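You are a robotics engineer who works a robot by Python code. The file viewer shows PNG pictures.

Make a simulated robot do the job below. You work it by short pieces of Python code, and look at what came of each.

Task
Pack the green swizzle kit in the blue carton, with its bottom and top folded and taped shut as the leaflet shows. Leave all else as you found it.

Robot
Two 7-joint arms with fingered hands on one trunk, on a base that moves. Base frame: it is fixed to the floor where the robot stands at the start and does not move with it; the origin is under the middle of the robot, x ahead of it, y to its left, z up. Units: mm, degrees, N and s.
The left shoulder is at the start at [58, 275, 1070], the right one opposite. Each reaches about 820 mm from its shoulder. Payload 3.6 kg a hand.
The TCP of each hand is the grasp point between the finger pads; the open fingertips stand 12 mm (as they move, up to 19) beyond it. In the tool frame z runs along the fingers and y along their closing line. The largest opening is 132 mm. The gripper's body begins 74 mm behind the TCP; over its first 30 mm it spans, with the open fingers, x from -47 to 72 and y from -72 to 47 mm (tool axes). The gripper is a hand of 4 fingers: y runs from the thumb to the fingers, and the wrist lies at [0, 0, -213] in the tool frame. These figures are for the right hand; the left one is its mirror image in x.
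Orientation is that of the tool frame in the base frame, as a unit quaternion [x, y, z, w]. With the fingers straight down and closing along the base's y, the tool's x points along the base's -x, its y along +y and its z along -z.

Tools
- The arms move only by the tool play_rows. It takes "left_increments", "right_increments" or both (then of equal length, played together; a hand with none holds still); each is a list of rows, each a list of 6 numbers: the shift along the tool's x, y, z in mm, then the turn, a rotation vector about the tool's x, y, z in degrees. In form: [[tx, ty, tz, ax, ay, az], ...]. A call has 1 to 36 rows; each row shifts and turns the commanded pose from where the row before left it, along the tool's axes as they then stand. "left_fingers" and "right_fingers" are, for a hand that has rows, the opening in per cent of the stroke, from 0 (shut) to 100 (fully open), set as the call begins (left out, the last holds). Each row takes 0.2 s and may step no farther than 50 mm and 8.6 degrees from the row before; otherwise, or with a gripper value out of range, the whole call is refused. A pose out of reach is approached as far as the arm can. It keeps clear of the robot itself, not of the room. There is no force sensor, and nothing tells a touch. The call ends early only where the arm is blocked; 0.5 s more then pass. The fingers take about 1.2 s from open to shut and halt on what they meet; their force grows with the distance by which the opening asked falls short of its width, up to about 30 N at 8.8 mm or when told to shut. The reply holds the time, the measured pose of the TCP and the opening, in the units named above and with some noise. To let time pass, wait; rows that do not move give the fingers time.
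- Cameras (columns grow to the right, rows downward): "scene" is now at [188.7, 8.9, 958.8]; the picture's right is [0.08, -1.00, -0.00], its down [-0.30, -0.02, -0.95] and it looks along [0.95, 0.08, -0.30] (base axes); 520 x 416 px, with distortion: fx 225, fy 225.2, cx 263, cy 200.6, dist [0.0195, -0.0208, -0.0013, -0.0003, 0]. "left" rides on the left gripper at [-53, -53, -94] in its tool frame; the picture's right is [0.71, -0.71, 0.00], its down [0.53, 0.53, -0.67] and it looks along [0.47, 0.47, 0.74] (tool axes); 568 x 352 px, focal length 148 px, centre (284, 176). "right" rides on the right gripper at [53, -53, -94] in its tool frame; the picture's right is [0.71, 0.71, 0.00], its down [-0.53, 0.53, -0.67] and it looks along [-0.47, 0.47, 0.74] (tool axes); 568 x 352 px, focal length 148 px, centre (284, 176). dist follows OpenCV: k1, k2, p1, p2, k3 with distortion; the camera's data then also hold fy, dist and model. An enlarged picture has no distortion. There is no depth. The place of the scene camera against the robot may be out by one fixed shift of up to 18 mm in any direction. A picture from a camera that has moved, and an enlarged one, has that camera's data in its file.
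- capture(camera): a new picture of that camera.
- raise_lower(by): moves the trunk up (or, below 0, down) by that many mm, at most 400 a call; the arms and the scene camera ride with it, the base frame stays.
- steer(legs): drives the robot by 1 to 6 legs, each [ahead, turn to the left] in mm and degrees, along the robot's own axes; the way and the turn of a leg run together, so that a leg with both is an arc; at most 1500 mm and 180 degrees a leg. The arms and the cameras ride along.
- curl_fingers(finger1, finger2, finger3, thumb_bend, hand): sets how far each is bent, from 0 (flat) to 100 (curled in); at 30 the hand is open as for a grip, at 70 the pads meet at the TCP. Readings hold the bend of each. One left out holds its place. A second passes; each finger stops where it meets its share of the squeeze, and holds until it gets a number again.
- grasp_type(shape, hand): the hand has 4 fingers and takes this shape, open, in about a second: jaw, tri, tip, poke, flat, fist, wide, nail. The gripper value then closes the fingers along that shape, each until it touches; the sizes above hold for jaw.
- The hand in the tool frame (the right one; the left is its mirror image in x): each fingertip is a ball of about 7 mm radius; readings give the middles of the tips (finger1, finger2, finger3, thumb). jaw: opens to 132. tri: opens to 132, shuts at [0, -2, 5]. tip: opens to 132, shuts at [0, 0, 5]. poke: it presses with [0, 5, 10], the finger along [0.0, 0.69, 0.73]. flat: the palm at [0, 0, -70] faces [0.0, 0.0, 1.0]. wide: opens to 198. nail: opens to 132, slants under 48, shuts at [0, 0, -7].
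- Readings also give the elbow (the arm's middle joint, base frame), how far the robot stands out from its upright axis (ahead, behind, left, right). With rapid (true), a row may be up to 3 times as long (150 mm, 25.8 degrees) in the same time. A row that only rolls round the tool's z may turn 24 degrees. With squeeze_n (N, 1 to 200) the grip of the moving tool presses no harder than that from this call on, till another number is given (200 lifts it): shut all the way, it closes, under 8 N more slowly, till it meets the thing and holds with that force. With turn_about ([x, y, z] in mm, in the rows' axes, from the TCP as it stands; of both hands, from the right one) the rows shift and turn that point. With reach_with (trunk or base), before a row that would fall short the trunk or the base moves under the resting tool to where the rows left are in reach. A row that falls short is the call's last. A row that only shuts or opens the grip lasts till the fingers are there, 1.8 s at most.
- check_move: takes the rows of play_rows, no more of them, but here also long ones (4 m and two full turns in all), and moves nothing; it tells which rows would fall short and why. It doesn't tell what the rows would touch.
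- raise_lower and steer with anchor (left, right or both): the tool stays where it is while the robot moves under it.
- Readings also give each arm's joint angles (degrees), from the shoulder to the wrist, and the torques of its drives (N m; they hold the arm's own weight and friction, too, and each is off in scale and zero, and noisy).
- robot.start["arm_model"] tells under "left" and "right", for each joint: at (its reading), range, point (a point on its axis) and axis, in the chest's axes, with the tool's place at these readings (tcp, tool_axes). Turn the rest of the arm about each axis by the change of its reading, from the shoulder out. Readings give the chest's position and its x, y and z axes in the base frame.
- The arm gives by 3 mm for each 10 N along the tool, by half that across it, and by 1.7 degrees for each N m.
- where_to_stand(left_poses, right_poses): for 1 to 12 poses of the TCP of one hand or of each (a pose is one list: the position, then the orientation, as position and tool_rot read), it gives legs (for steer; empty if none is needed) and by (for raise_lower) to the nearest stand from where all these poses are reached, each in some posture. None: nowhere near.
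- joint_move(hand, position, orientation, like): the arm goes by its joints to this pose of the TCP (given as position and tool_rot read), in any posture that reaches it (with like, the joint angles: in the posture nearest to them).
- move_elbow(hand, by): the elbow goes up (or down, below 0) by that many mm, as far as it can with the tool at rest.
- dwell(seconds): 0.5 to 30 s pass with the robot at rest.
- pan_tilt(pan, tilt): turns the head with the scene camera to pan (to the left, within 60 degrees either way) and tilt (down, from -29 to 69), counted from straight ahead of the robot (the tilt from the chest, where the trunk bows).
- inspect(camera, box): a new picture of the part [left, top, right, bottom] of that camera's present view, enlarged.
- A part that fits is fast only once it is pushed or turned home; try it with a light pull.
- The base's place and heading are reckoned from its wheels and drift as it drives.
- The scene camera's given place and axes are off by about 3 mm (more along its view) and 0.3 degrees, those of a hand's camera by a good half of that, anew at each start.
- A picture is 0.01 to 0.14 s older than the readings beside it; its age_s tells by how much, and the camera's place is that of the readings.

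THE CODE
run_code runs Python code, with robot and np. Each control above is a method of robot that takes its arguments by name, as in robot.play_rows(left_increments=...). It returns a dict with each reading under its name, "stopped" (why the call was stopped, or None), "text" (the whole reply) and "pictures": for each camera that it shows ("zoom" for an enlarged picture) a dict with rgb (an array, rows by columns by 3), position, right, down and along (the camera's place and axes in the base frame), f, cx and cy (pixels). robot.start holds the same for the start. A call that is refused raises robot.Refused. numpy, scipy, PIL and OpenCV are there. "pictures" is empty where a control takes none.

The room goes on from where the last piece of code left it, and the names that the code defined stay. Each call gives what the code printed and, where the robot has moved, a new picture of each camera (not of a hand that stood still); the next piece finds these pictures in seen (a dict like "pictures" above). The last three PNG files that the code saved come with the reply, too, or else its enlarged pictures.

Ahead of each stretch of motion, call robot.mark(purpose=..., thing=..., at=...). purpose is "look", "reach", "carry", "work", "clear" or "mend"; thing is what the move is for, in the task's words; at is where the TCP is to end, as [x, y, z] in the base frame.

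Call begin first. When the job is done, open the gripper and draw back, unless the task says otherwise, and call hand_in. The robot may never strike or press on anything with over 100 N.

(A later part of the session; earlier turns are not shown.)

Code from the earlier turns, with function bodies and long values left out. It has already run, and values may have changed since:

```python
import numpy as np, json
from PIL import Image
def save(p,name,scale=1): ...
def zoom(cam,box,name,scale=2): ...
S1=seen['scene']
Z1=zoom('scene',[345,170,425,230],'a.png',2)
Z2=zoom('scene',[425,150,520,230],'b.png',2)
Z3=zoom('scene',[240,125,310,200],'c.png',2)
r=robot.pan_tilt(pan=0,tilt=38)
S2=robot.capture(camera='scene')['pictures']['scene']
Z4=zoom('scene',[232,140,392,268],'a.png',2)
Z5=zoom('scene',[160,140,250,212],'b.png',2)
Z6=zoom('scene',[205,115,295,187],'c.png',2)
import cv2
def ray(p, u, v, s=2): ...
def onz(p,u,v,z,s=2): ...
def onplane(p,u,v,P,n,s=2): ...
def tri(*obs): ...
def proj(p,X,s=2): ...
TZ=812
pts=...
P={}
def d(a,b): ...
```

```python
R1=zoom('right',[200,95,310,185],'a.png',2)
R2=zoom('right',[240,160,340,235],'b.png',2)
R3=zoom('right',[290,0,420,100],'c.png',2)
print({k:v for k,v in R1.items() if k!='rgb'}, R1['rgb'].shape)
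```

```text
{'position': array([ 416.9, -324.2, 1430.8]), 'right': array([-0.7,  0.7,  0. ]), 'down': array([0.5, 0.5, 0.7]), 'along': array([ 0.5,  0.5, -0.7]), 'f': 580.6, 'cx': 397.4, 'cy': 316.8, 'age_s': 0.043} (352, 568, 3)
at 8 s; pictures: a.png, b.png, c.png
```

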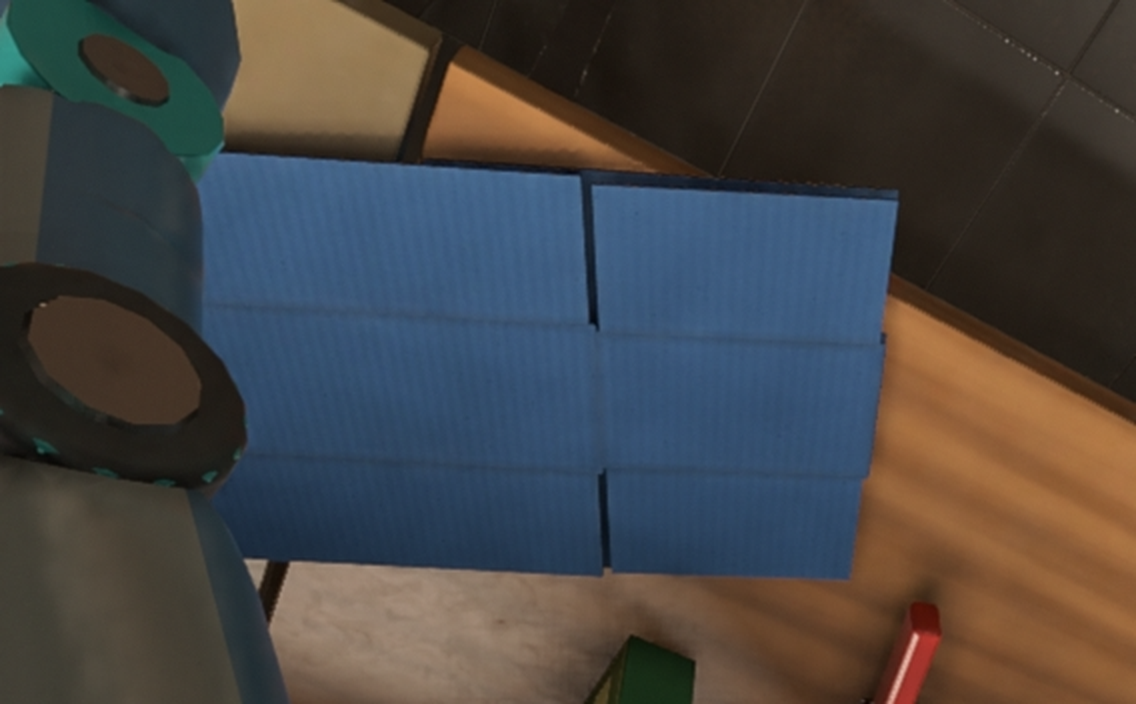

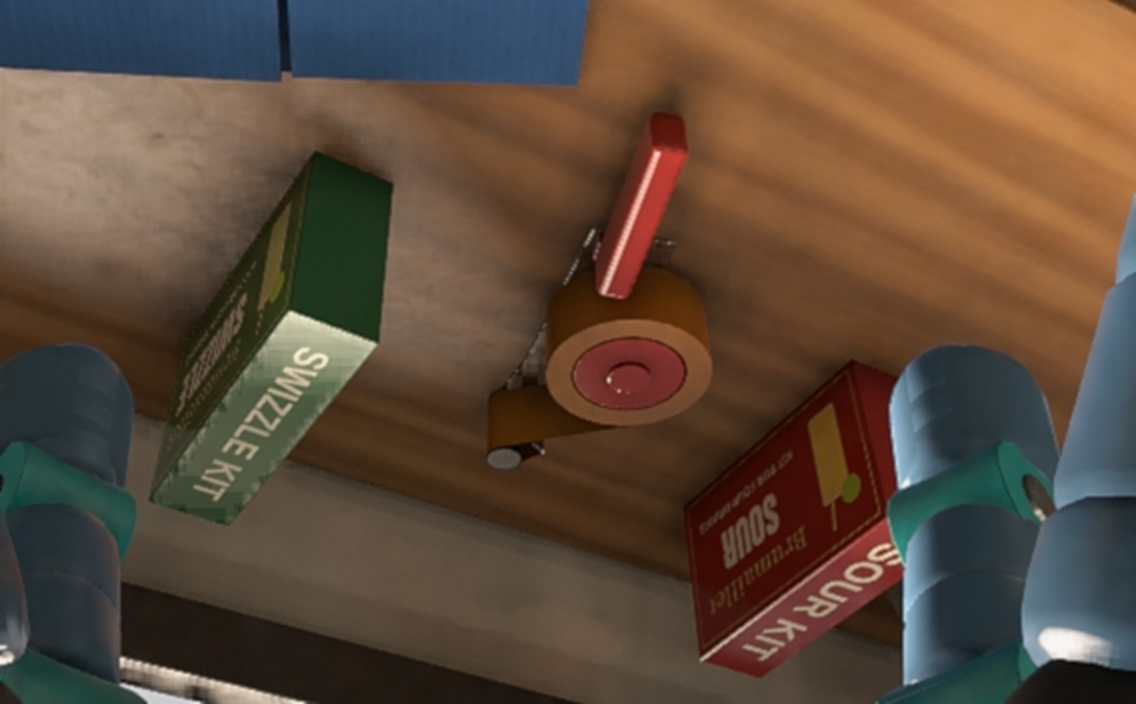

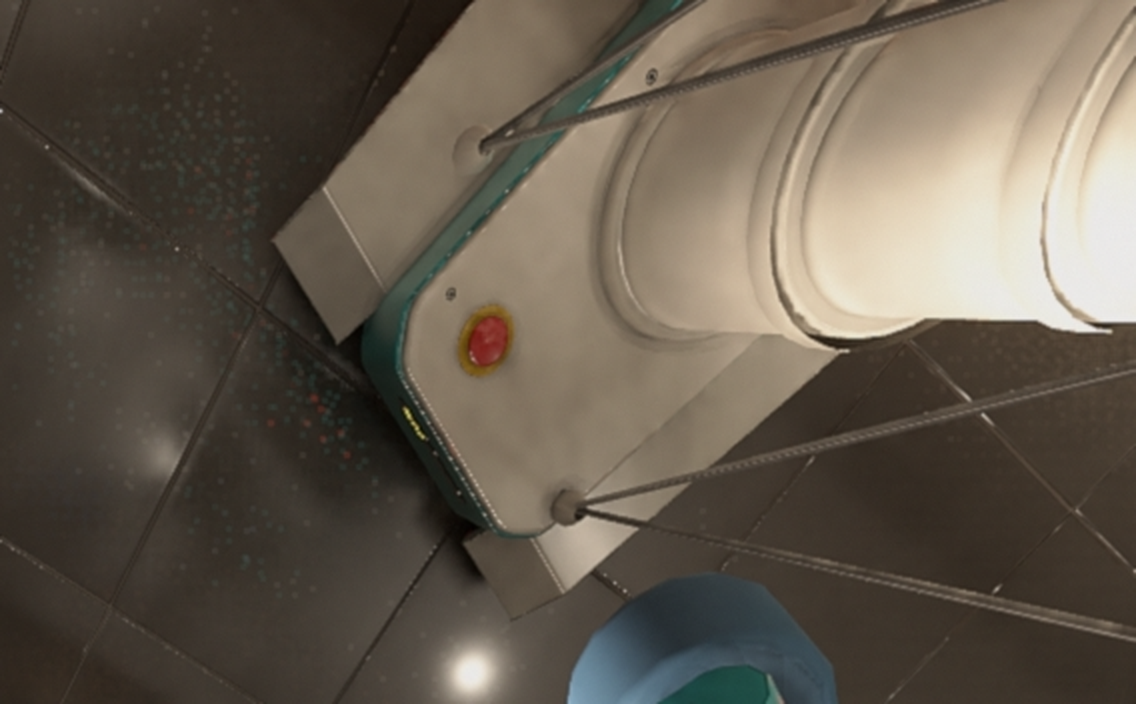

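```python
L1=zoom('left',[60,0,200,100],'a.png',2)
R4=zoom('right',[275,165,325,215],'b.png',2)
Z10=zoom('scene',[90,120,170,210],'c.png',2)
np.set_printoptions(precision=3)
for p in (R1,L1): print({k:v for k,v in p.items() if k!='rgb'})
np.set_printoptions(precision=1)
print('base',onz(R3,272,240,100),onz(R3,513,618,100),onz(R3,366,370,220),onz(R3,490,530,260),onz(R3,570,508,280))
```

```text
{'position': array([ 416.9, -324.2, 1430.8]), 'right': array([-0.706,  0.708,  0.002]), 'down': array([0.529, 0.526, 0.666]), 'along': array([ 0.47 ,  0.471, -0.746]), 'f': 580.6, 'cx': 397.4, 'cy': 316.8, 'age_s': 0.043}
{'position': array([ 455.1,   63.4, 1502. ]), 'right': array([-0.706, -0.708,  0.003]), 'down': array([-0.524,  0.525,  0.67 ]), 'along': array([-0.476,  0.472, -0.742]), 'f': 522.6, 'cx': 826.1, 'cy': 619.5, 'age_s': 0.052}
base [ 250.5 -222.8  100. ] [248.5 210.9 100. ] [ 258.  -105.8  220. ] [247.4  65.9 260. ] [190.2  95.8 280. ]
at 8 s; pictures: a.png, b.png, c.png
```

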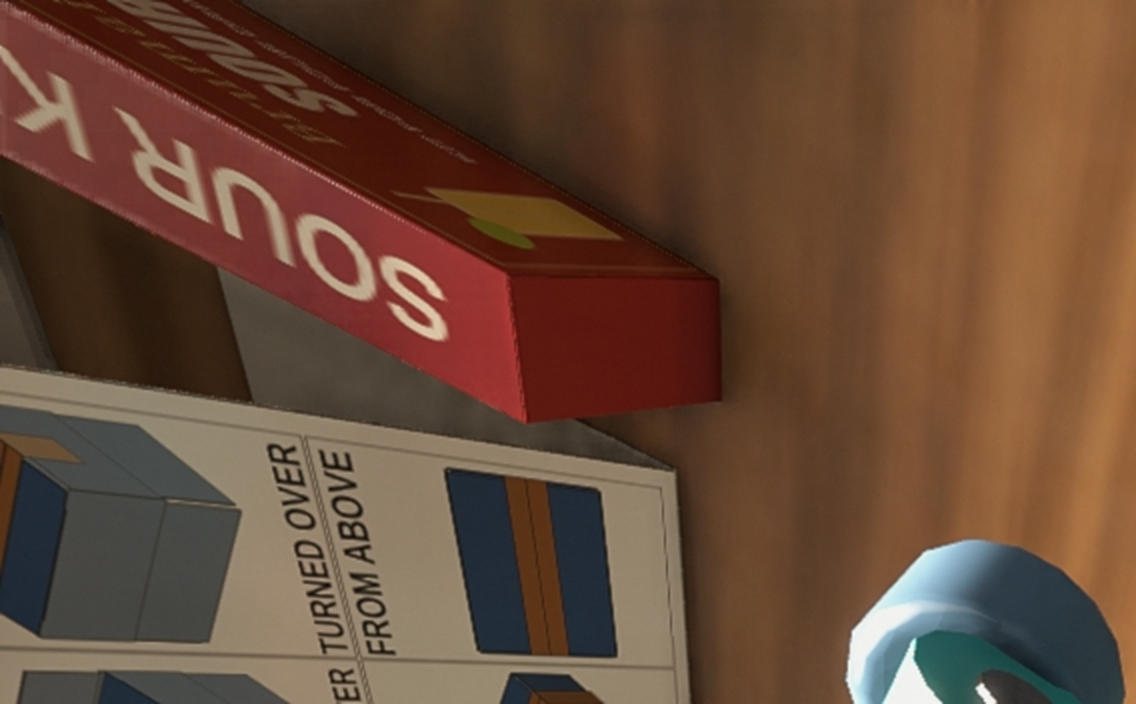

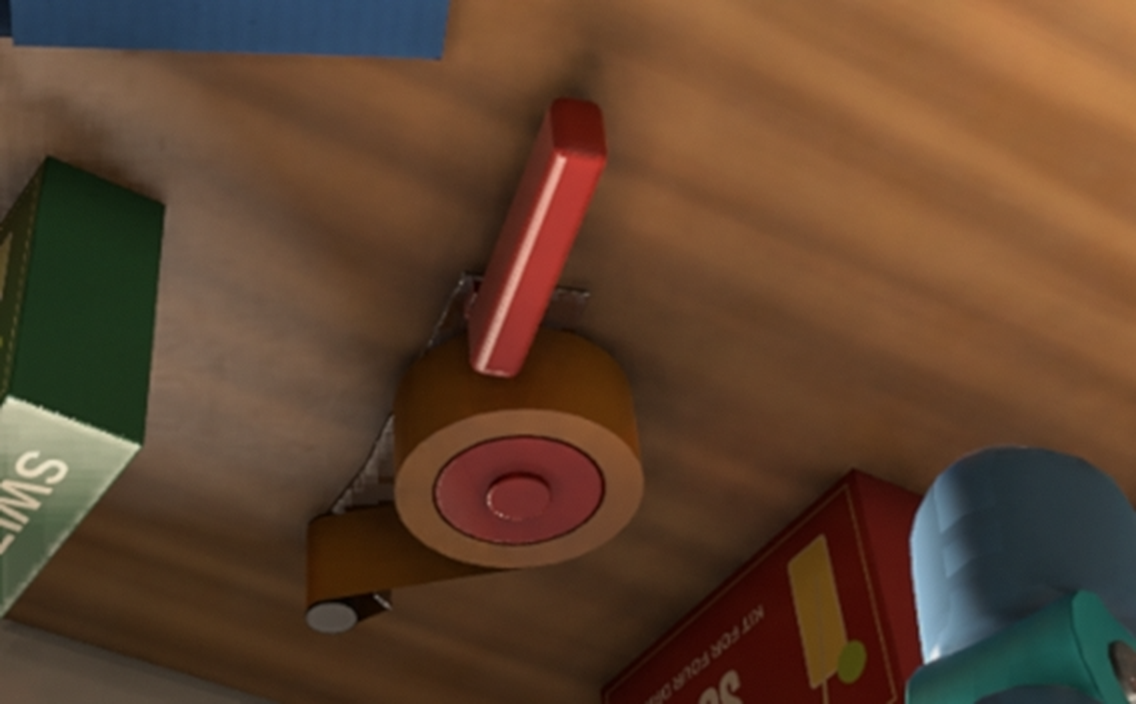

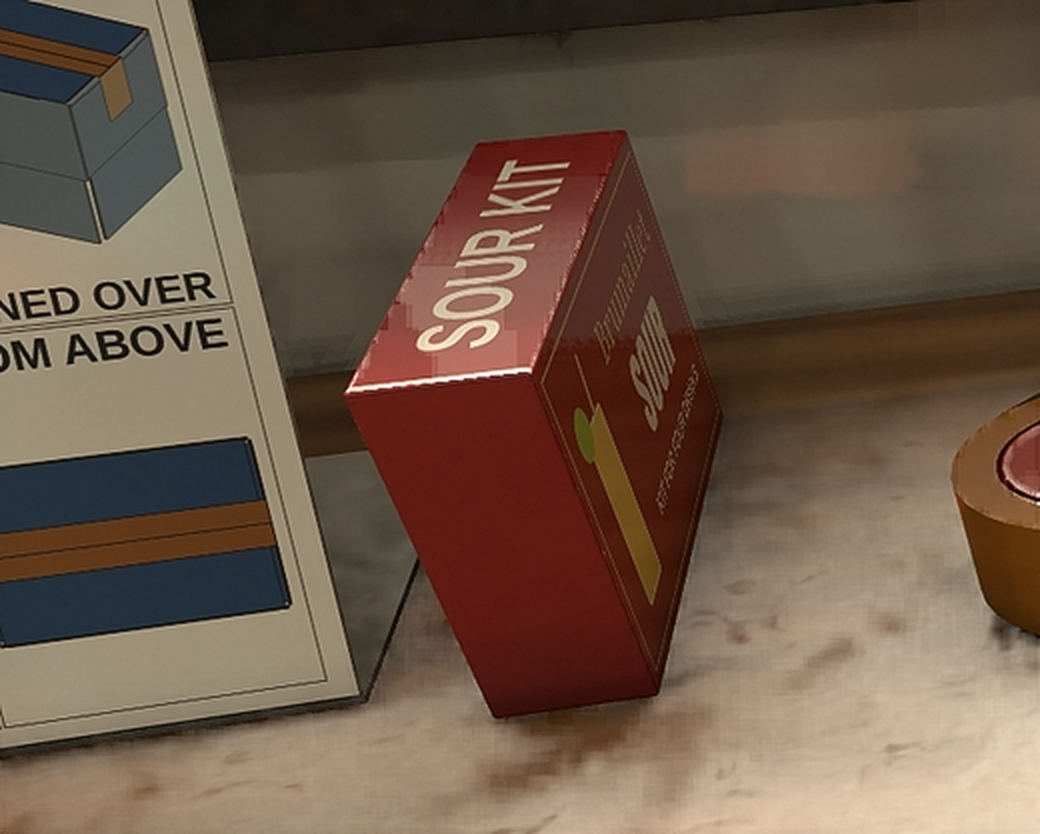

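```python
from scipy.optimize import least_squares
from scipy.spatial.transform import Rotation as Rot
obs=[
 [('s',Z2,302,683),('s',Z6,505,739),('r',R2,393,184)],
 [('s',Z2,598,712),('s',Z6,670,717),('r',R2,316,152)],
 [('s',Z2,399,142),('s',Z6,489,358),('r',R2,378,343)],
 [('s',Z2,717,146),('s',Z6,670,342),('r',R2,289,311)],
 [('s',Z2,168,112),('s',Z6,379,113),('r',R2,228,524)],
 [('s',Z6,528,101),('r',R2,150,501)],
 [('s',Z2,175,781),('s',Z4,54,397),('r',R2,578,85)],
 [('s',Z2,982,744),('s',Z4,300,260),('r',R2,281,81)],
 [('s',Z4,468,719),('r',R1,896,201)],
 [('s',Z4,566,423),('r',R1,595,327)],
 [('s',Z1,446,191),('s',Z5,450,148),('r',R4,331,617)],
 [('s',Z1,334,241),('s',Z5,377,325),('r',R4,518,499)],
 [('s',Z10,659,694),('l',L1,719,280),('r',R2,854,361)],
 [('s',Z10,496,717),('l',L1,722,400)],
 [('s',Z3,733,393),('s',Z10,346,392),('l',L1,526,422)],
 [('s',Z3,931,399),('s',Z10,531,373),('l',L1,509,275)],
 [('s',Z10,625,130),('r',R2,699,659)],
 [('s',Z10,478,143),('r',R2,759,676)],
 [('s',Z10,288,605),('l',L1,601,489)],
 [('s',Z10,249,437),('l',L1,446,467)],
]
def adj(p,dp,dr):
    q=dict(p); M=np.array([p['right'],p['down'],p['along']]).T
    q['position']=np.array(p['position'])+dp
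    Rm=Rot.from_rotvec(np.radians(dr)).as_matrix()
    q['right'],q['down'],q['along']=(Rm@M).T
    return q
X0=np.array([tri(*[o[1:] for o in ob])[0] for ob in obs])
def res(x):
    c={'s':(x[0:3],x[3:6]),'r':(x[6:9],x[9:12]),'l':(x[12:15],x[15:18])}
    X=x[18:].reshape(-1,3); out=[]
    for ob,Xi in zip(obs,X):
        for k,p,u,v in ob:
            o,d=ray(adj(p,*c[k]),u,v); e=np.cross(Xi-o,d); out+=list(e/0.6)
    out+=list(x[0:3]/10)+list(x[3:6]/0.3)+list(x[6:9]/1.7)+list(x[9:12]/0.2)+list(x[12:15]/1.7)+list(x[15:18]/0.2)
    return np.array(out)
s=least_squares(res,np.r_[np.zeros(18),X0.ravel()])
np.set_printoptions(precision=2)
print(s.x[:18].reshape(3,6), np.sqrt(np.mean(s.fun**2)))
cov=np.linalg.inv(s.jac.T@s.jac); print(np.sqrt(np.diag(cov))[:6], np.sqrt(np.diag(cov))[18:21])
np.set_printoptions(precision=1)
print(s.x[18:].reshape(-1,3))
```

```text
[[  7.77  -7.99 -13.91   0.17   0.45   0.02]
 [ -0.51  -0.03  -0.38   0.22   0.1    0.03]
 [  0.29   0.26   0.78   0.2   -0.     0.02]] 0.4692647953396609
[2.11 2.43 2.91 0.05 0.14 0.17] [2.4  1.99 2.52]
[[ 889.5   47.9  793.1]
 [ 901.9   -4.7  793.4]
 [ 890.4   47.4  923. ]
 [ 903.5   -5.3  922.8]
 [1093.9   98.   921.3]
 [1106.    46.   921.7]
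 [ 749.1   67.5  801.1]
 [ 865.5  -58.8  804.8]
 [ 549.7 -108.5  800.4]
 [ 722.3 -179.   805.3]
 [ 989.9  245.3  849.4]
 [ 868.8  239.9  852. ]
 [ 785.1  388.9  798.3]
 [ 771.3  440.6  797.9]
 [ 771.8  440.5  926.9]
 [ 786.5  388.5  925.8]
 [ 990.   444.5  923.9]
 [ 974.9  495.3  924.5]
 [ 789.3  508.   833.7]
 [ 818.8  516.4  883.9]]
at 8 s; pictures: none, as the robot has not moved
```

```python
cal0=s.x[:18].reshape(3,6).copy()
def cs(p): return adj(p,cal0[0,:3],cal0[0,3:])
def cr(p): return adj(p,cal0[1,:3],cal0[1,3:])
def ortho(p,z,x0,x1,y0,y1,res=0.3,name=None,R2d=None):
    xs=np.arange(x1,x0,-res); ys=np.arange(y1,y0,-res)
    Xg,Yg=np.meshgrid(xs,ys,indexing='ij')
    Pw=np.stack([Xg.ravel(),Yg.ravel(),np.full(Xg.size,z)],1)
    if R2d is not None: Pw=R2d(Pw)
    uv=proj(p,Pw,1).astype(np.float32)
    im=cv2.remap(np.asarray(p['rgb']).astype(np.uint8),uv[:,0].reshape(Xg.shape),uv[:,1].reshape(Xg.shape),cv2.INTER_CUBIC)
    im=np.ascontiguousarray(im)
    step=50 if (x1-x0)>200 else 20
    for x in np.arange(np.ceil(x0/step)*step,x1,step):
        r=int((x1-x)/res); cv2.line(im,(0,r),(im.shape[1],r),(255,255,0),1); cv2.putText(im,str(int(x)),(2,r-2),0,0.4,(255,255,0),1)
    for y in np.arange(np.ceil(y0/step)*step,y1,step):
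        c=int((y1-y)/res); cv2.line(im,(c,0),(c,im.shape[0]),(255,255,0),1); cv2.putText(im,str(int(y)),(c+2,12),0,0.4,(255,255,0),1)
    if name: Image.fromarray(im).save(name)
    return im
Z11=zoom('scene',[185,143,215,167],'c.png',2)
a=ortho(cs(Z5),849,670,1030,110,330,0.4); b=ortho(cr(R4),849,670,1030,110,330,0.4)
Image.fromarray(np.hstack([a,b])).save('a.png')
R5=zoom('right',[277,190,302,212],'b.png',2)
print('handle end top corners',tri((cs(Z1),815,500),(cs(Z5),690,657),(cr(R4),607,153)), tri((cs(Z1),955,505),(cs(Z5),756,636),(cr(R4),552,149)))
print('handle root top corners',tri((cs(Z1),520,356),(cs(Z5),515,440),(cr(R4),516,377)), tri((cs(Z1),610,350),(cs(Z5),576,423),(cr(R4),471,372)))
print('handle end bottom',tri((cs(Z1),810,690),(cs(Z5),703,752),(cr(R4),600,103)))
print('plate',tri((cs(Z1),358,577),(cs(Z5),453,618),(cr(R4),592,291)))
```

```text
handle end top corners (array([718.7, 124.6, 839.1]), [1.7, 1.5, 1.9]) (array([731.6, 108.3, 837.9]), [0.8, 0.5, 1.2])
handle root top corners (array([826. , 192. , 838.4]), [0.2, 0.5, 0.3]) (array([836.8, 176.8, 838.6]), [1.8, 1.7, 0.6])
handle end bottom (array([718.3, 123.8, 808.4]), [0.5, 0.9, 0.4])
plate (array([795.6, 211. , 795.9]), [0.4, 0.6, 0.6])
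at 8 s; pictures: c.png, a.png, b.png
```

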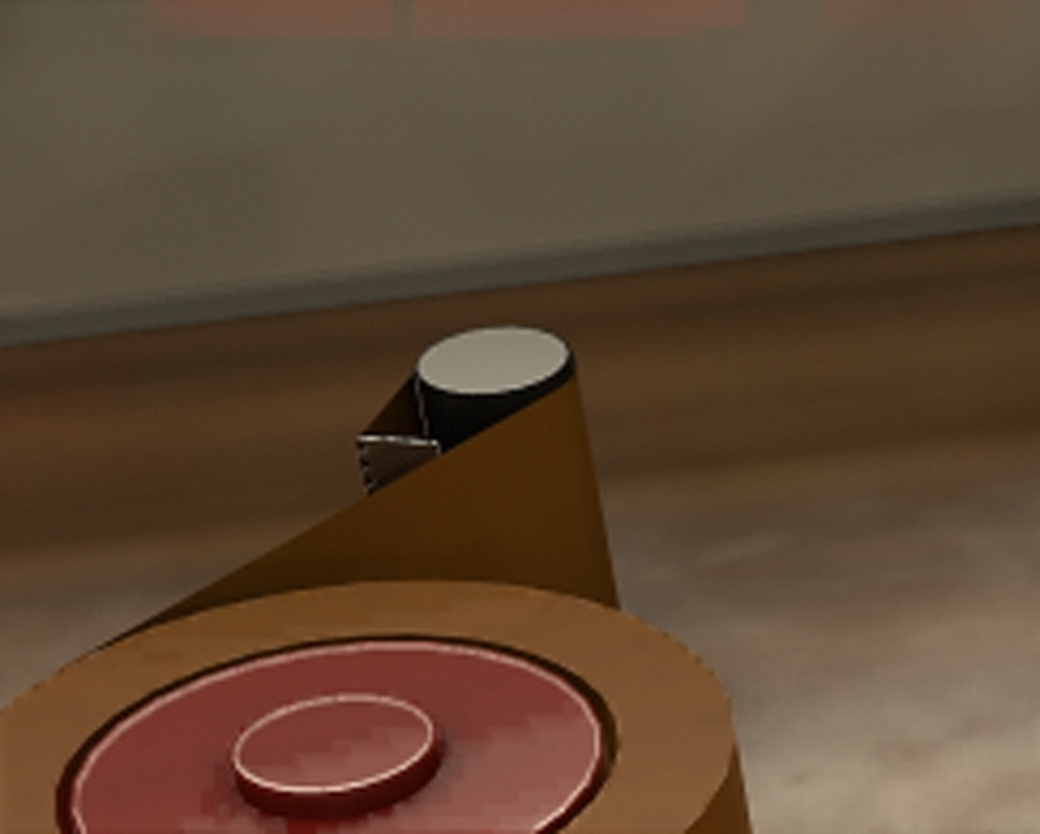

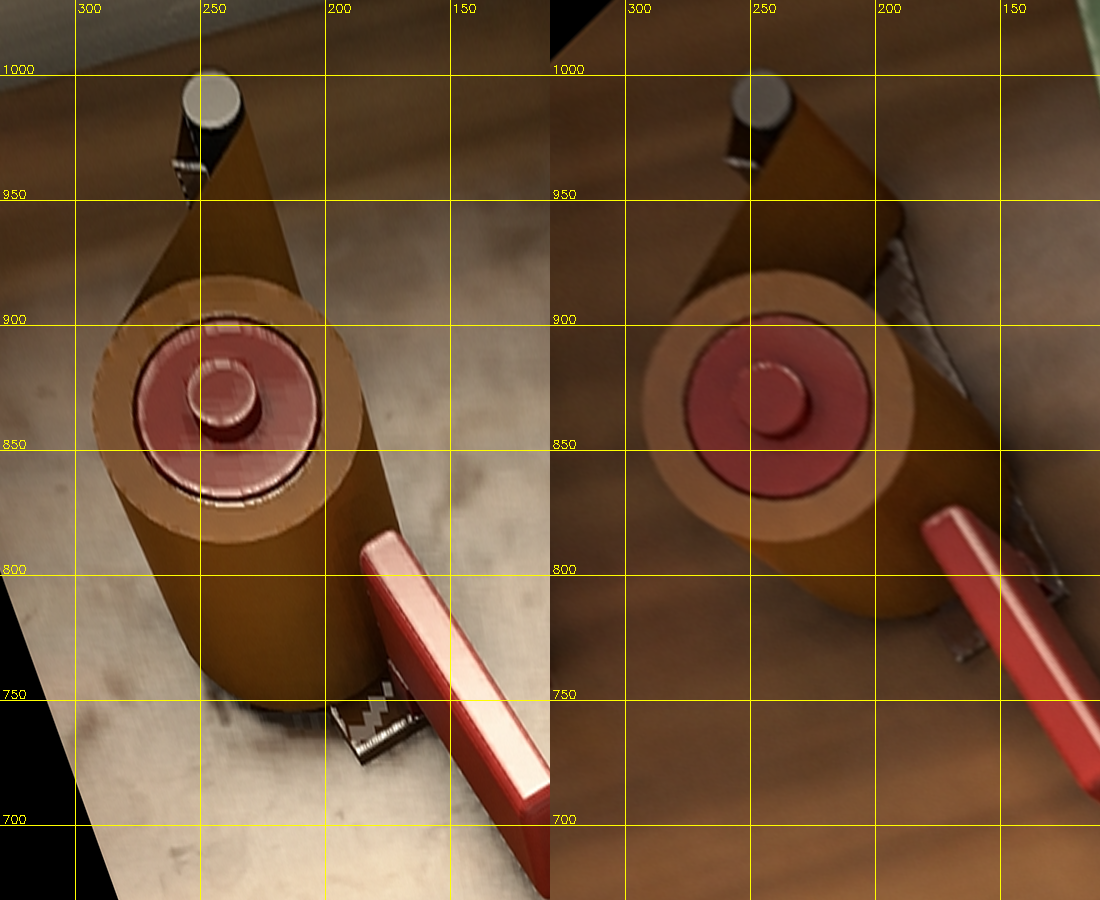

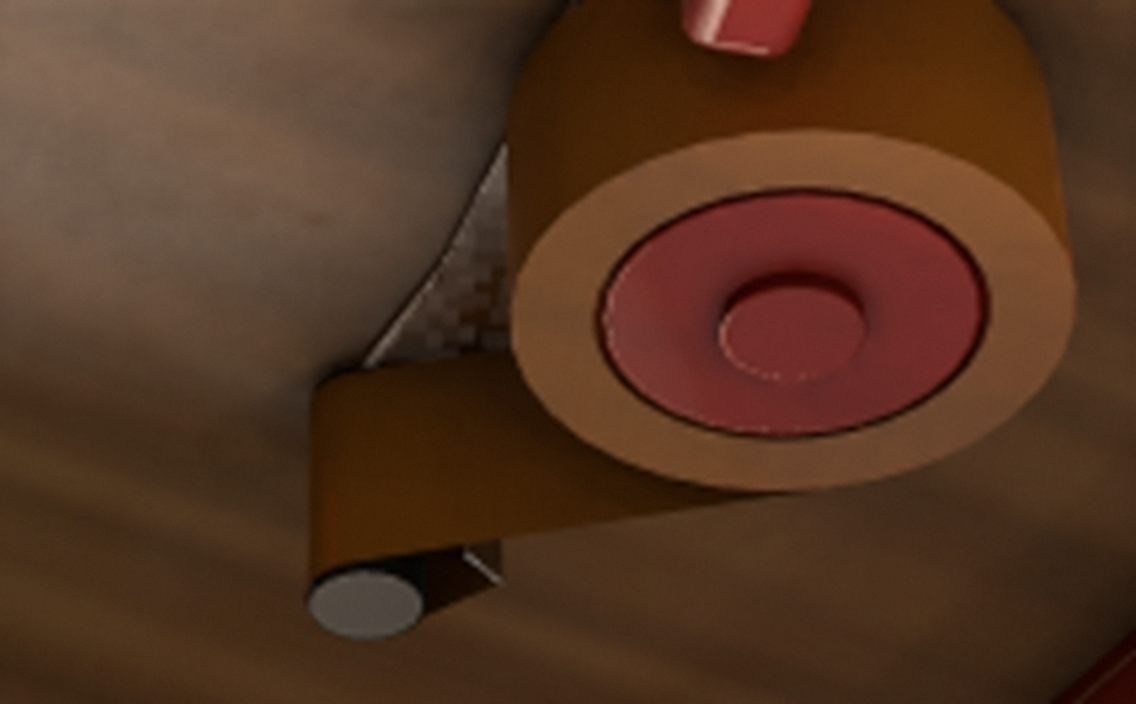

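```python
lib = r'''
import numpy as np, cv2
from scipy.spatial.transform import Rotation as Rot, Slerp
def unit(v):
    v=np.array(v,float); return v/np.linalg.norm(v)
def rotm(axis,deg):
    a=unit(axis); t=np.radians(deg); K=np.array([[0,-a[2],a[1]],[a[2],0,-a[0]],[-a[1],a[0],0]])
    return np.eye(3)+np.sin(t)*K+(1-np.cos(t))*K@K
def Rz(d): return rotm([0,0,1],d)
def hd(d,pitch=0):
    return np.array([np.cos(np.radians(d))*np.cos(np.radians(pitch)),np.sin(np.radians(d))*np.cos(np.radians(pitch)),-np.sin(np.radians(pitch))])
def frame(z,y):
    z=unit(z); y=np.array(y,float); y=unit(y-z*(y@z)); return np.array([np.cross(y,z),y,z]).T
class Arm:
    def __init__(s,m):
        s.q0=np.array(m['at']); s.rng=np.array(m['range']); s.pt=np.array(m['point']); s.ax=np.array([unit(a) for a in m['axis']])
        s.tcp=np.array(m['tcp']); U,_,Vt=np.linalg.svd(np.array(m['tool_axes']).T); s.R0=U@Vt
        s.K=[np.array([[0,-a[2],a[1]],[a[2],0,-a[0]],[-a[1],a[0],0]]) for a in s.ax]; s.K2=[k@k for k in s.K]
    def fk(s,q):
        R=np.eye(3);t=np.zeros(3);P=[];A=[]
        d=np.radians(np.array(q)-s.q0); sn=np.sin(d); cs=1-np.cos(d)
        for i in range(7):
            p=R@s.pt[i]+t; P.append(p); A.append(R@s.ax[i])
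            R=R@(np.eye(3)+sn[i]*s.K[i]+cs[i]*s.K2[i]); t=p-R@s.pt[i]
        return R@s.tcp+t,R@s.R0,np.array(P),np.array(A)
    def ik(s,p,R,q,it=60,pref=None,k=0.03):
        q=np.array(q,float); lo=s.rng[:,0]+2; hi=s.rng[:,1]-2; mid=(lo+hi)/2; half=(hi-lo)/2
        for n in range(it):
            pc,Rc,P,A=s.fk(q); e=np.r_[p-pc,Rot.from_matrix(R@Rc.T).as_rotvec()*200]
            J=np.vstack([np.cross(A,pc-P).T,A.T*200])
            x=(q-mid)/half
            g=-k*(x**7*6+0.15*x) if pref is None else -k*(x**7*6+np.radians(q-pref))
            if n>it-8: g=g*0
            w=np.ones(7)
            for _ in range(2):
                Jw=J*w; Ji=Jw.T@np.linalg.inv(Jw@Jw.T+np.eye(6)*30)
                dq=w*(Ji@e+(np.eye(7)-Ji@Jw)@(g*w))
                bad=((q<=lo+1e-6)&(dq<0))|((q>=hi-1e-6)&(dq>0))
                if not bad.any(): break
                w[bad]=0
            m=np.abs(dq).max()
            if m>0.3: dq*=0.3/m
            q=np.clip(q+np.degrees(dq),lo,hi)
        pc,Rc,P,A=s.fk(q)
        return q,np.linalg.norm(p-pc),np.degrees(np.linalg.norm(Rot.from_matrix(R@Rc.T).as_rotvec()))
'''
open('lib.py','w').write(lib); exec(lib)
ARM={h:Arm(robot.start['arm_model'][h]) for h in ('left','right')}
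st=robot.dwell(seconds=0.5) if False else r
print([k for k in r.keys()])
for h,q,pos in (('left',[97.8,43.0,-52.0,95.4,-71.9,113.2,-10.7],[402.0,116.8,1408.0]),('right',[81.8,59.9,-50.9,94.0,-82.2,110.4,143.4],[469.4,-270.1,1335.8])):
    p,R,P,A=ARM[h].fk(q); print(p+[0.2,0.6,1388.1],pos); print(P+[0.2,0.6,1388.1]); print(R)
    print('upper',np.linalg.norm(P[3]-P[1]),'fore',np.linalg.norm(P[5]-P[3]))
    print('max',[ (a,round(np.linalg.norm(np.subtract(*ARM[h].fk([0,0,0,a,0,0,0])[2][[5,1]])))) for a in (2,15,30,60,90,120,144)])
c=robot.capture(camera='scene'); print(c.keys())
```

```text
['stopped', 'text', 'time', 'left_position', 'left_tool_rot', 'left_width', 'left_shape', 'left_bend', 'left_fingertips', 'left_joint angles', 'left_joint torques', 'left_elbow', 'right_position', 'right_tool_rot', 'right_width', 'right_shape', 'right_bend', 'right_fingertips', 'right_joint angles', 'right_joint torques', 'right_elbow', 'trunk travel left (down, up)', 'robot x, y, heading', 'stands out', 'chest position', 'chest axes', 'head pan, tilt', 'pictures']
[ 400.1  118.2 1408.9] [402.0, 116.8, 1408.0]
[[  19.   215.2 1389.5]
 [  38.9  276.5 1411.4]
 [ 122.4  312.  1434.4]
 [ 324.5  369.6 1500.4]
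 [ 366.9  294.9 1544.9]
 [ 400.3  118.  1621.8]
 [ 400.3  118.1 1566.8]]
[[-1.  0. -0.]
 [ 0.  1.  0.]
 [ 0.  0. -1.]]
upper 313.2934792811798 fore 289.45307256988707
max [(2, 601), (15, 602), (30, 595), (60, 549), (90, 466), (120, 351), (144, 242)]
[ 466.5 -269.4 1339.2] [469.4, -270.1, 1335.8]
[[  19.  -214.  1389.5]
 [  38.9 -276.9 1406. ]
 [ 107.  -340.4 1415.5]
 [ 283.6 -468.1 1448. ]
 [ 357.4 -417.1 1483.8]
 [ 466.7 -269.6 1552.1]
 [ 466.7 -269.6 1497.1]]
[[-1. -0. -0.]
 [-0.  1.  0.]
 [ 0.  0. -1.]]
upper 313.36719075378437 fore 289.4549927457134
max [(2, 601), (15, 602), (30, 595), (60, 549), (90, 466), (120, 351), (144, 242)]
dict_keys(['stopped', 'text', 'taken', 'pictures'])
at 8 s; pictures: none, as the robot has not moved
```

```python
robot.mark(purpose='look',thing='own fingers, to check the scene camera',at=[402,117,1408])
r=robot.pan_tilt(pan=-8,tilt=-25)
RD0=r
S3=robot.capture(camera='scene')['pictures']['scene']
save(S3,'a.png',2)
def pose(r,h): return np.array(r[h+'_position'],float),Rot.from_quat(r[h+'_tool_rot']).as_matrix()
def tips(r,h):
    p,R=pose(r,h); return p+np.array(r[h+'_fingertips'])@R.T
for h in ('left','right'): print(proj(cs(S3),tips(r,h),1), proj(cs(S3),pose(r,h)[0]+[0,0,213],1))
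```

```text
[[114.6 271.4]
 [ -8.3 257. ]
 [ 12.3 238.9]
 [162.1 262.8]] [[134.5  90.7]]
[[480.6 341.8]
 [373.1 335.9]
 [388.7 328.9]
 [473.  331.7]] [[386.4 183.4]]
at 9 s; pictures: scene, a.png
```

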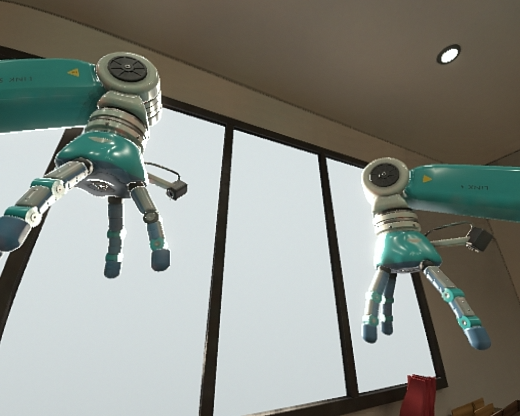

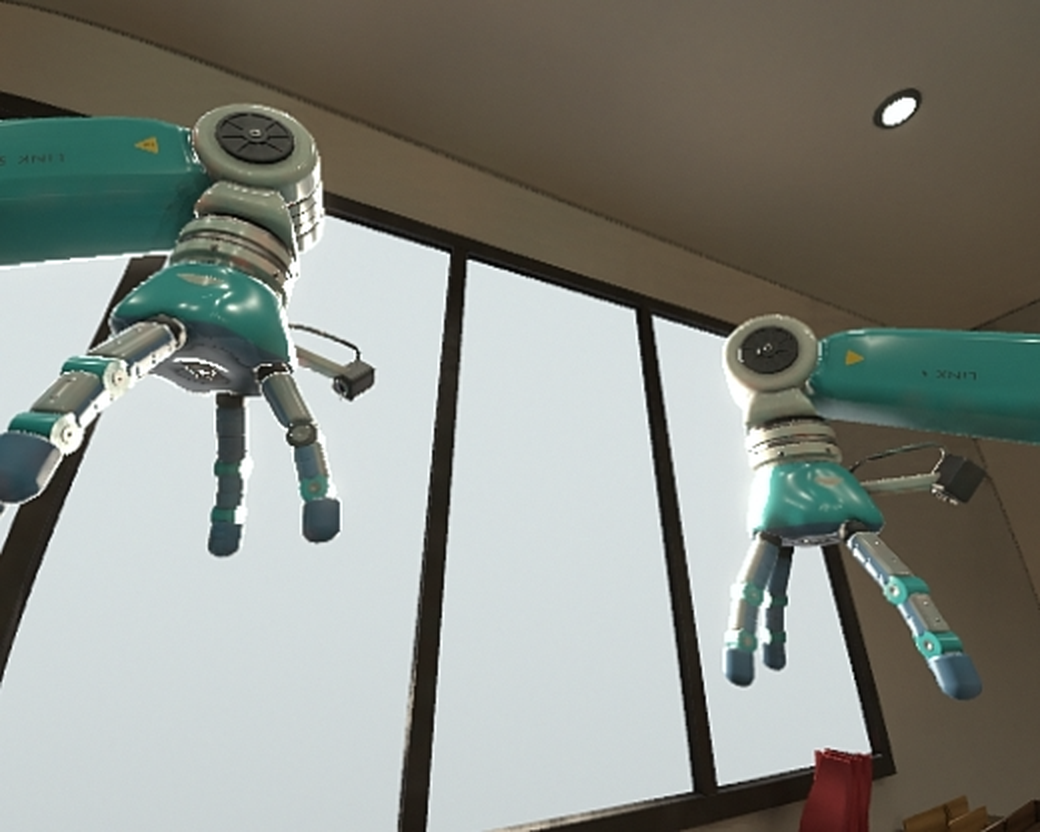

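```python
def draw(p,pts=None,lines=None,name='a.png',s=2,col=(255,0,255)):
    im=np.ascontiguousarray(np.array(Image.fromarray(np.asarray(p['rgb']).astype(np.uint8)).resize((int(p['rgb'].shape[1]*s),int(p['rgb'].shape[0]*s)),Image.LANCZOS)))
    def front(X): return (np.array(X)-p['position'])@np.array(p['along'])>5
    if pts is not None:
        for X in pts:
            if not front(X): continue
            u,v=proj(p,X,s)[0]
            if abs(u)<5000 and abs(v)<5000: cv2.drawMarker(im,(int(round(u)),int(round(v))),col,cv2.MARKER_CROSS,12,1)
    if lines is not None:
        for ln in lines:
            ln=np.array(ln,float)
            for a,b in zip(ln[:-1],ln[1:]):
                Q=[x for x in np.linspace(a,b,8) if front(x)]
                if len(Q)<2: continue
                uv=proj(p,Q,s)
                if np.abs(uv).max()<5000: cv2.polylines(im,[np.round(uv).astype(np.int32)],False,col,1,cv2.LINE_AA)
    if name: Image.fromarray(im).save(name)
    return im
H1=zoom('scene',[335,200,510,360],'a.png',2)
H2=zoom('scene',[0,120,200,290],'b.png',2)
draw(cs(H1),list(tips(r,'right')),name='a.png');draw(cs(H2),list(tips(r,'left')),name='b.png');
```

```text
at 9 s; pictures: a.png, b.png
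```

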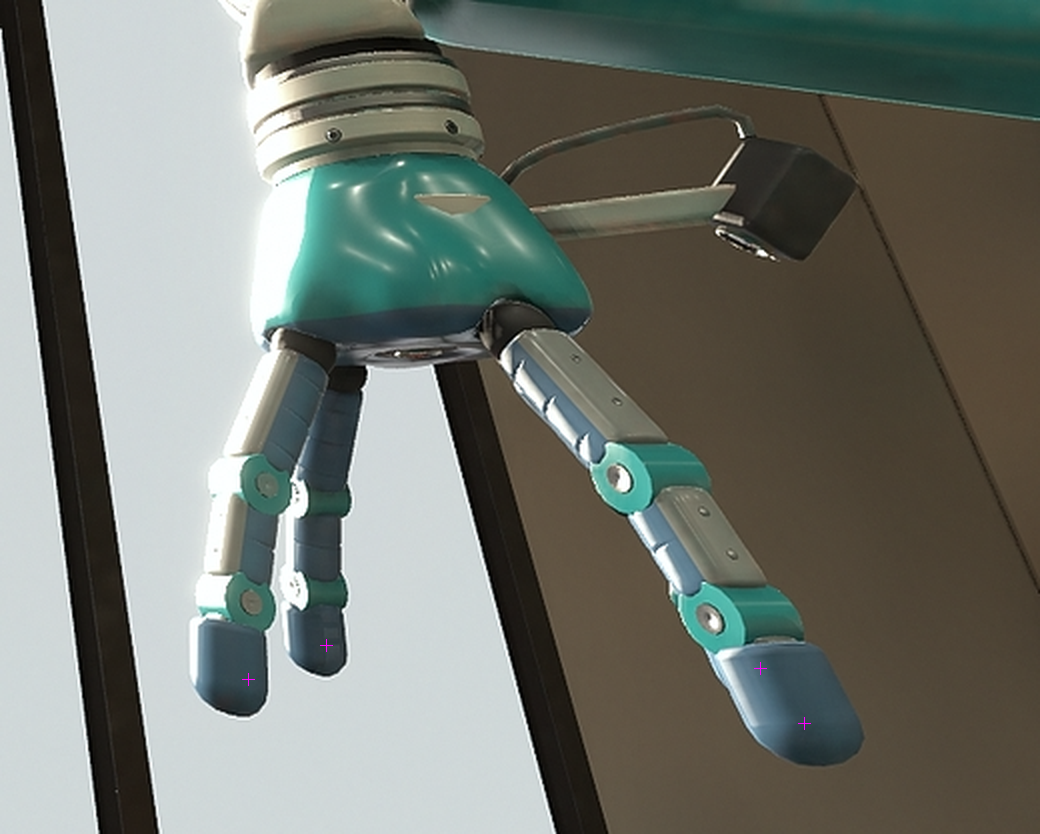

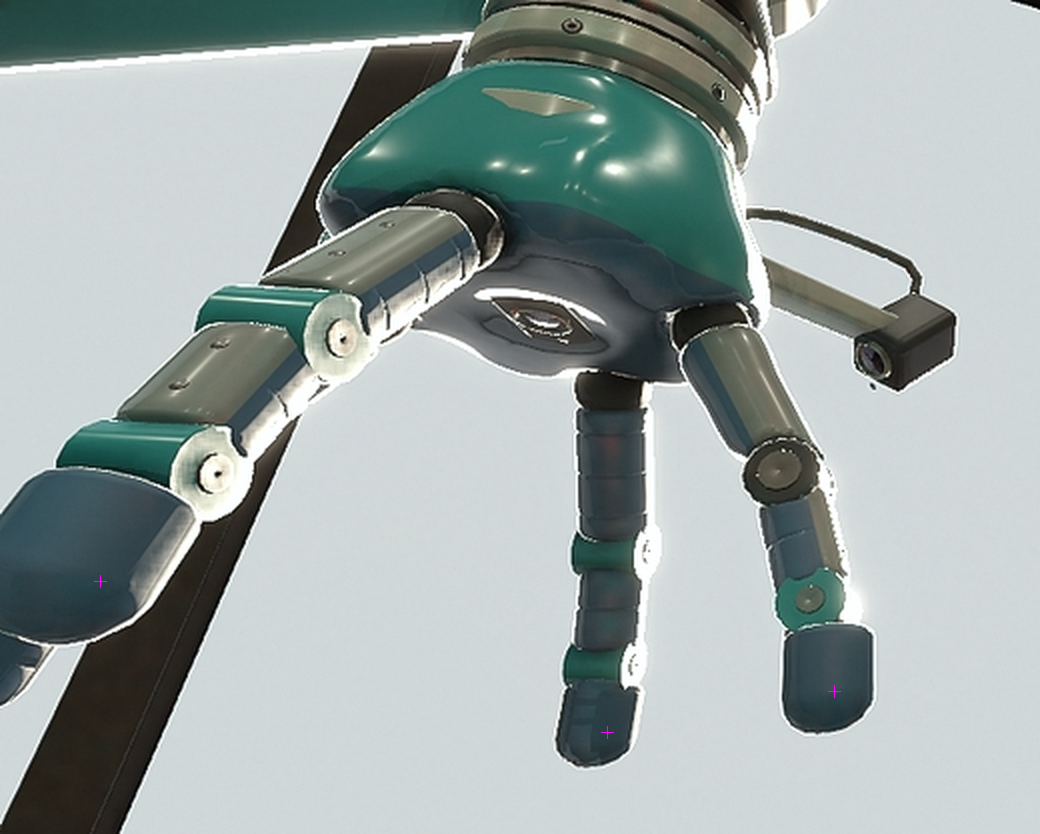

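```python
CAL={'shift':np.zeros(3),'s':np.zeros(6),'r':np.zeros(6),'l':np.zeros(6)}
def adj2(p,k,cal=None):
    cal=cal or CAL
    q=dict(p); M=np.array([p['right'],p['down'],p['along']]).T
    U,_,Vt=np.linalg.svd(M); M=U@Vt
    c=cal[k]; q['position']=np.array(p['position'])+M@c[:3]+(Rz(p.get('heading',0))@cal['shift'] if k=='s' else 0)
    q['right'],q['down'],q['along']=(M@Rot.from_rotvec(np.radians(c[3:])).as_matrix()).T
    return q
tR=tips(RD0,'right');tL=tips(RD0,'left')
known=[('s',H1,231,680,tR[1]),('s',H1,316,647,tR[2]),('s',H1,800,722,tR[0]),('s',H2,68,578,tL[2]),('s',H2,597,731,tL[0]),('s',H2,828,692,tL[3])]
onT={0:0,1:0,12:0,13:0,2:130,3:130,4:130,5:130,14:130,15:130,16:130,17:130}
def unpack(x): return {'shift':x[0:3],'s':x[3:9],'r':x[9:15],'l':x[15:21]}
def res(x):
    c=unpack(x); tz=x[21]; kh=x[22]; X=x[23:].reshape(-1,3); out=[]
    for i,(ob,Xi) in enumerate(zip(obs,X)):
        for k,p,u,v in ob:
            o,d=ray(adj2(p,k,c),u,v); out+=list(np.cross(Xi-o,d)/0.8)
        if i in onT: out.append((Xi[2]-tz-(kh if onT[i] else 0))/0.4)
    for k,p,u,v,Xi in known:
        o,d=ray(adj2(p,k,c),u,v); out+=list(np.cross(Xi-o,d)/1.0)
    out+=list(x[0:3]/10)+list(x[3:6]/[2,2,4])+list(x[6:9]/0.25)+list(x[9:12]/1.5)+list(x[12:15]/0.2)+list(x[15:18]/1.5)+list(x[18:21]/0.2)
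    return np.array(out)
s2=least_squares(res,np.r_[np.zeros(21),797,130,X0.ravel()])
np.set_printoptions(precision=2)
CAL=unpack(s2.x); print(CAL,s2.x[21:23],np.sqrt(np.mean(s2.fun**2)))
cov=np.linalg.inv(s2.jac.T@s2.jac); print(np.sqrt(np.diag(cov))[:23])
np.set_printoptions(precision=1)
print(s2.x[23:].reshape(-1,3))
def cs(p): return adj2(p,'s')
def cr(p): return adj2(p,'r')
def cl(p): return adj2(p,'l')
# finger joints of left thumb (plane x=0 in tool)
p,R=pose(RD0,'left')
for uv in [(712,328),(783,468),(810,598),(828,692)]:
    print(R.T@(onplane(cs(H2),*uv,p-R[:,0]*-9,R[:,0])-p))
p,R=pose(RD0,'right')
for uv in [(505,322),(619,479),(711,619)]:
    print(R.T@(onplane(cs(H1),*uv,p+R[:,1]*9,R[:,1])-p))
for uv in [(862,185),(805,260),(745,138),(715,225)]:
    print('cam',R.T@(onplane(cs(H1),*uv,p+R@[53,-53,-94],R[:,0])-p))
```

```text
{'shift': array([  9.54,  -7.95, -12.74]), 's': array([ 0.99,  1.43, -1.99, -0.25,  0.23, -0.12]), 'r': array([-0.02, -0.6 , -0.87, -0.04,  0.02, -0.09]), 'l': array([ 0.09, -0.46, -0.58,  0.08, -0.06,  0.08])} [799.78 128.03] 0.4095957703298806
[1.29 1.59 1.23 1.41 1.41 0.76 0.1  0.13 0.07 1.33 1.28 1.24 0.11 0.11 0.12 1.41 1.38 1.41 0.15 0.16 0.15 1.43 0.83]
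[[ 885.9   41.7  799.7]
 [ 898.7  -10.5  799.8]
 [ 887.4   42.2  927.9]
 [ 900.4  -10.2  928. ]
 [1087.4   91.7  927.7]
 [1100.3   40.3  927.8]
 [ 747.8   61.8  805.7]
 [ 862.6  -64.1  811.3]
 [ 549.9 -113.1  804.6]
 [ 720.7 -183.4  811.7]
 [ 985.9  238.   854.2]
 [ 866.4  233.2  856. ]
 [ 784.9  382.6  799.9]
 [ 771.   433.7  799.8]
 [ 771.6  434.4  927.9]
 [ 785.5  382.2  927.7]
 [ 985.2  435.6  927.7]
 [ 970.5  486.3  927.8]
 [ 789.2  501.   834.9]
 [ 818.3  509.4  885.1]]
[  9.  -38.4 -68.1]
[  9.  -59.  -37.1]
[  9.  -69.3 -10.5]
[  9.  -75.9   7.4]
[ 42.7   9.  -75.6]
[ 60.7   9.  -39. ]
[ 71.5   9.  -12.6]
cam [  53.  -100.5 -112.1]
cam [ 53.  -72.9 -91.4]
cam [  53.   -69.8 -123.8]
cam [ 53.  -50.  -99.6]
at 9 s; pictures: none, as the robot has not moved
```

```python
TZ=800.0
c0=onz(cs(Z4),893,530,TZ); e1=onz(cs(S2),0,605,TZ); e2=onz(cs(Z4),0,725,TZ); e3=onz(cs(S1),155,414,TZ)
print(c0,e2,e1,e3)
vv=unit(e1-c0); uu=np.cross(vv,[0,0,1]); print('u heading',np.degrees(np.arctan2(uu[1],uu[0])))
def toT(X): X=np.array(X,float); return np.array([(X-c0)@uu,(X-c0)@vv,X[2]])
def frT(u,v,z=TZ): X=c0+u*uu+v*vv; X[2]=z; return X
names={'left corner':e3,'e2':e2,'leaf R':onz(cs(S1),563,397,TZ),'leaf L':onz(cs(S1),368,381,TZ),'board':onz(cs(S1),72,404,TZ),'board2':onz(cs(S1),200,402,TZ),
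'red':[784.9,382.6,800],'redL':[771,433.7,800],'kitL':[885.9,41.7,800],'kitR':[898.7,-10.5,800],'kitfar':[1087.4,91.7,928],'roller':[985.9,238,854],'hub':[866.4,233.2,856],
'hend':tri((cs(Z1),815,500),(cs(Z5),690,657),(cr(R4),607,153))[0],'A':[747.8,61.8,805.7],'H':[549.9,-113.1,804.6],'C':onz(cs(Z4),584,118,812),'F':onz(cs(Z4),1000,302,812),
'leg1':onz(cs(S2),624,659,0),'leg2':onz(cs(S2),657,648,0),'legL':onz(cs(S1),275,825,0),'cloth':onz(cs(S2),712,303,TZ),'cloth2':onz(cs(S2),780,302,TZ),'t2corner':onz(cs(Z4),915,525,TZ),'t2b':onz(cs(S2),1039,372,TZ)}
for k,X in names.items(): print(k,np.array(X),toT(X))
print('leaflet top',[ (toT(t[0]),t[1]) for t in [tri((cs(S1),591,242),(cs(S2),178,200))]])
print('t2 corner tri',tri((cs(Z4),915,525),(cr(R1),440,37)), 'orange',tri((cs(Z4),893,530),(cr(R1),450,62)))
```

```text
[ 660.8 -319.7  800. ] [550.   67.8 800. ] [410.5 538.3 800. ] [313.7 859.1 800. ]
u heading 16.260826116780333
left corner [313.7 859.1 800. ] [  -3.1 1228.8  800. ]
e2 [550.   67.8 800. ] [  2.2 403.  800. ]
leaf R [785.2 489.2 800. ] [346.  741.7 800. ]
leaf L [659.2 880.6 800. ] [ 334.6 1152.7  800. ]
board [ 245.3 1036.5  800. ] [ -19.1 1418.3  800. ]
board2 [379.8 903.4 800. ] [  72.7 1252.8  800. ]
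red [784.9 382.6 800. ] [315.8 639.5 800. ]
redL [771.  433.7 800. ] [316.8 692.4 800. ]
kitL [885.9  41.7 800. ] [317.3 283.9 800. ]
kitR [898.7 -10.5 800. ] [315.  230.2 800. ]
kitfar [1087.4   91.7  928. ] [524.8 275.5 928. ]
roller [985.9 238.  854. ] [468.3 444.4 854. ]
hub [866.4 233.2 856. ] [352.2 473.2 856. ]
hend [717.8 119.  842.8] [177.6 405.2 842.8]
A [747.8  61.8 805.7] [190.4 341.9 805.7]
H [ 549.9 -113.1  804.6] [-48.6 229.4 804.6]
C [1027.5 -254.3  812. ] [370.4 -39.9 812. ]
F [ 822.8 -432.8  812. ] [ 123.9 -153.9  812. ]
leg1 [ 689. -268.    0.] [41.5 41.7  0. ]
leg2 [ 716.4 -360.2   -0. ] [ 42.1 -54.5  -0. ]
legL [369.4 833.9   0. ] [  43.3 1189.     0. ]
cloth [1113.8 -426.4  800. ] [ 405.  -229.3  800. ]
cloth2 [1119.2 -580.8  800. ] [ 367. -379.  800.]
t2corner [ 664.1 -330.8  800. ] [  0.  -11.6 800. ]
t2b [ 845.  -935.4  800. ] [   4.4 -642.6  800. ]
leaflet top [(array([ 482. ,  738.8, 1063.2]), [1.1, 1.1])]
t2 corner tri (array([ 659.4, -331.7,  801.2]), [3.5, 3.5]) orange (array([ 665.9, -323.6,  794.7]), [0.5, 0.5])
at 9 s; pictures: none, as the robot has not moved
```

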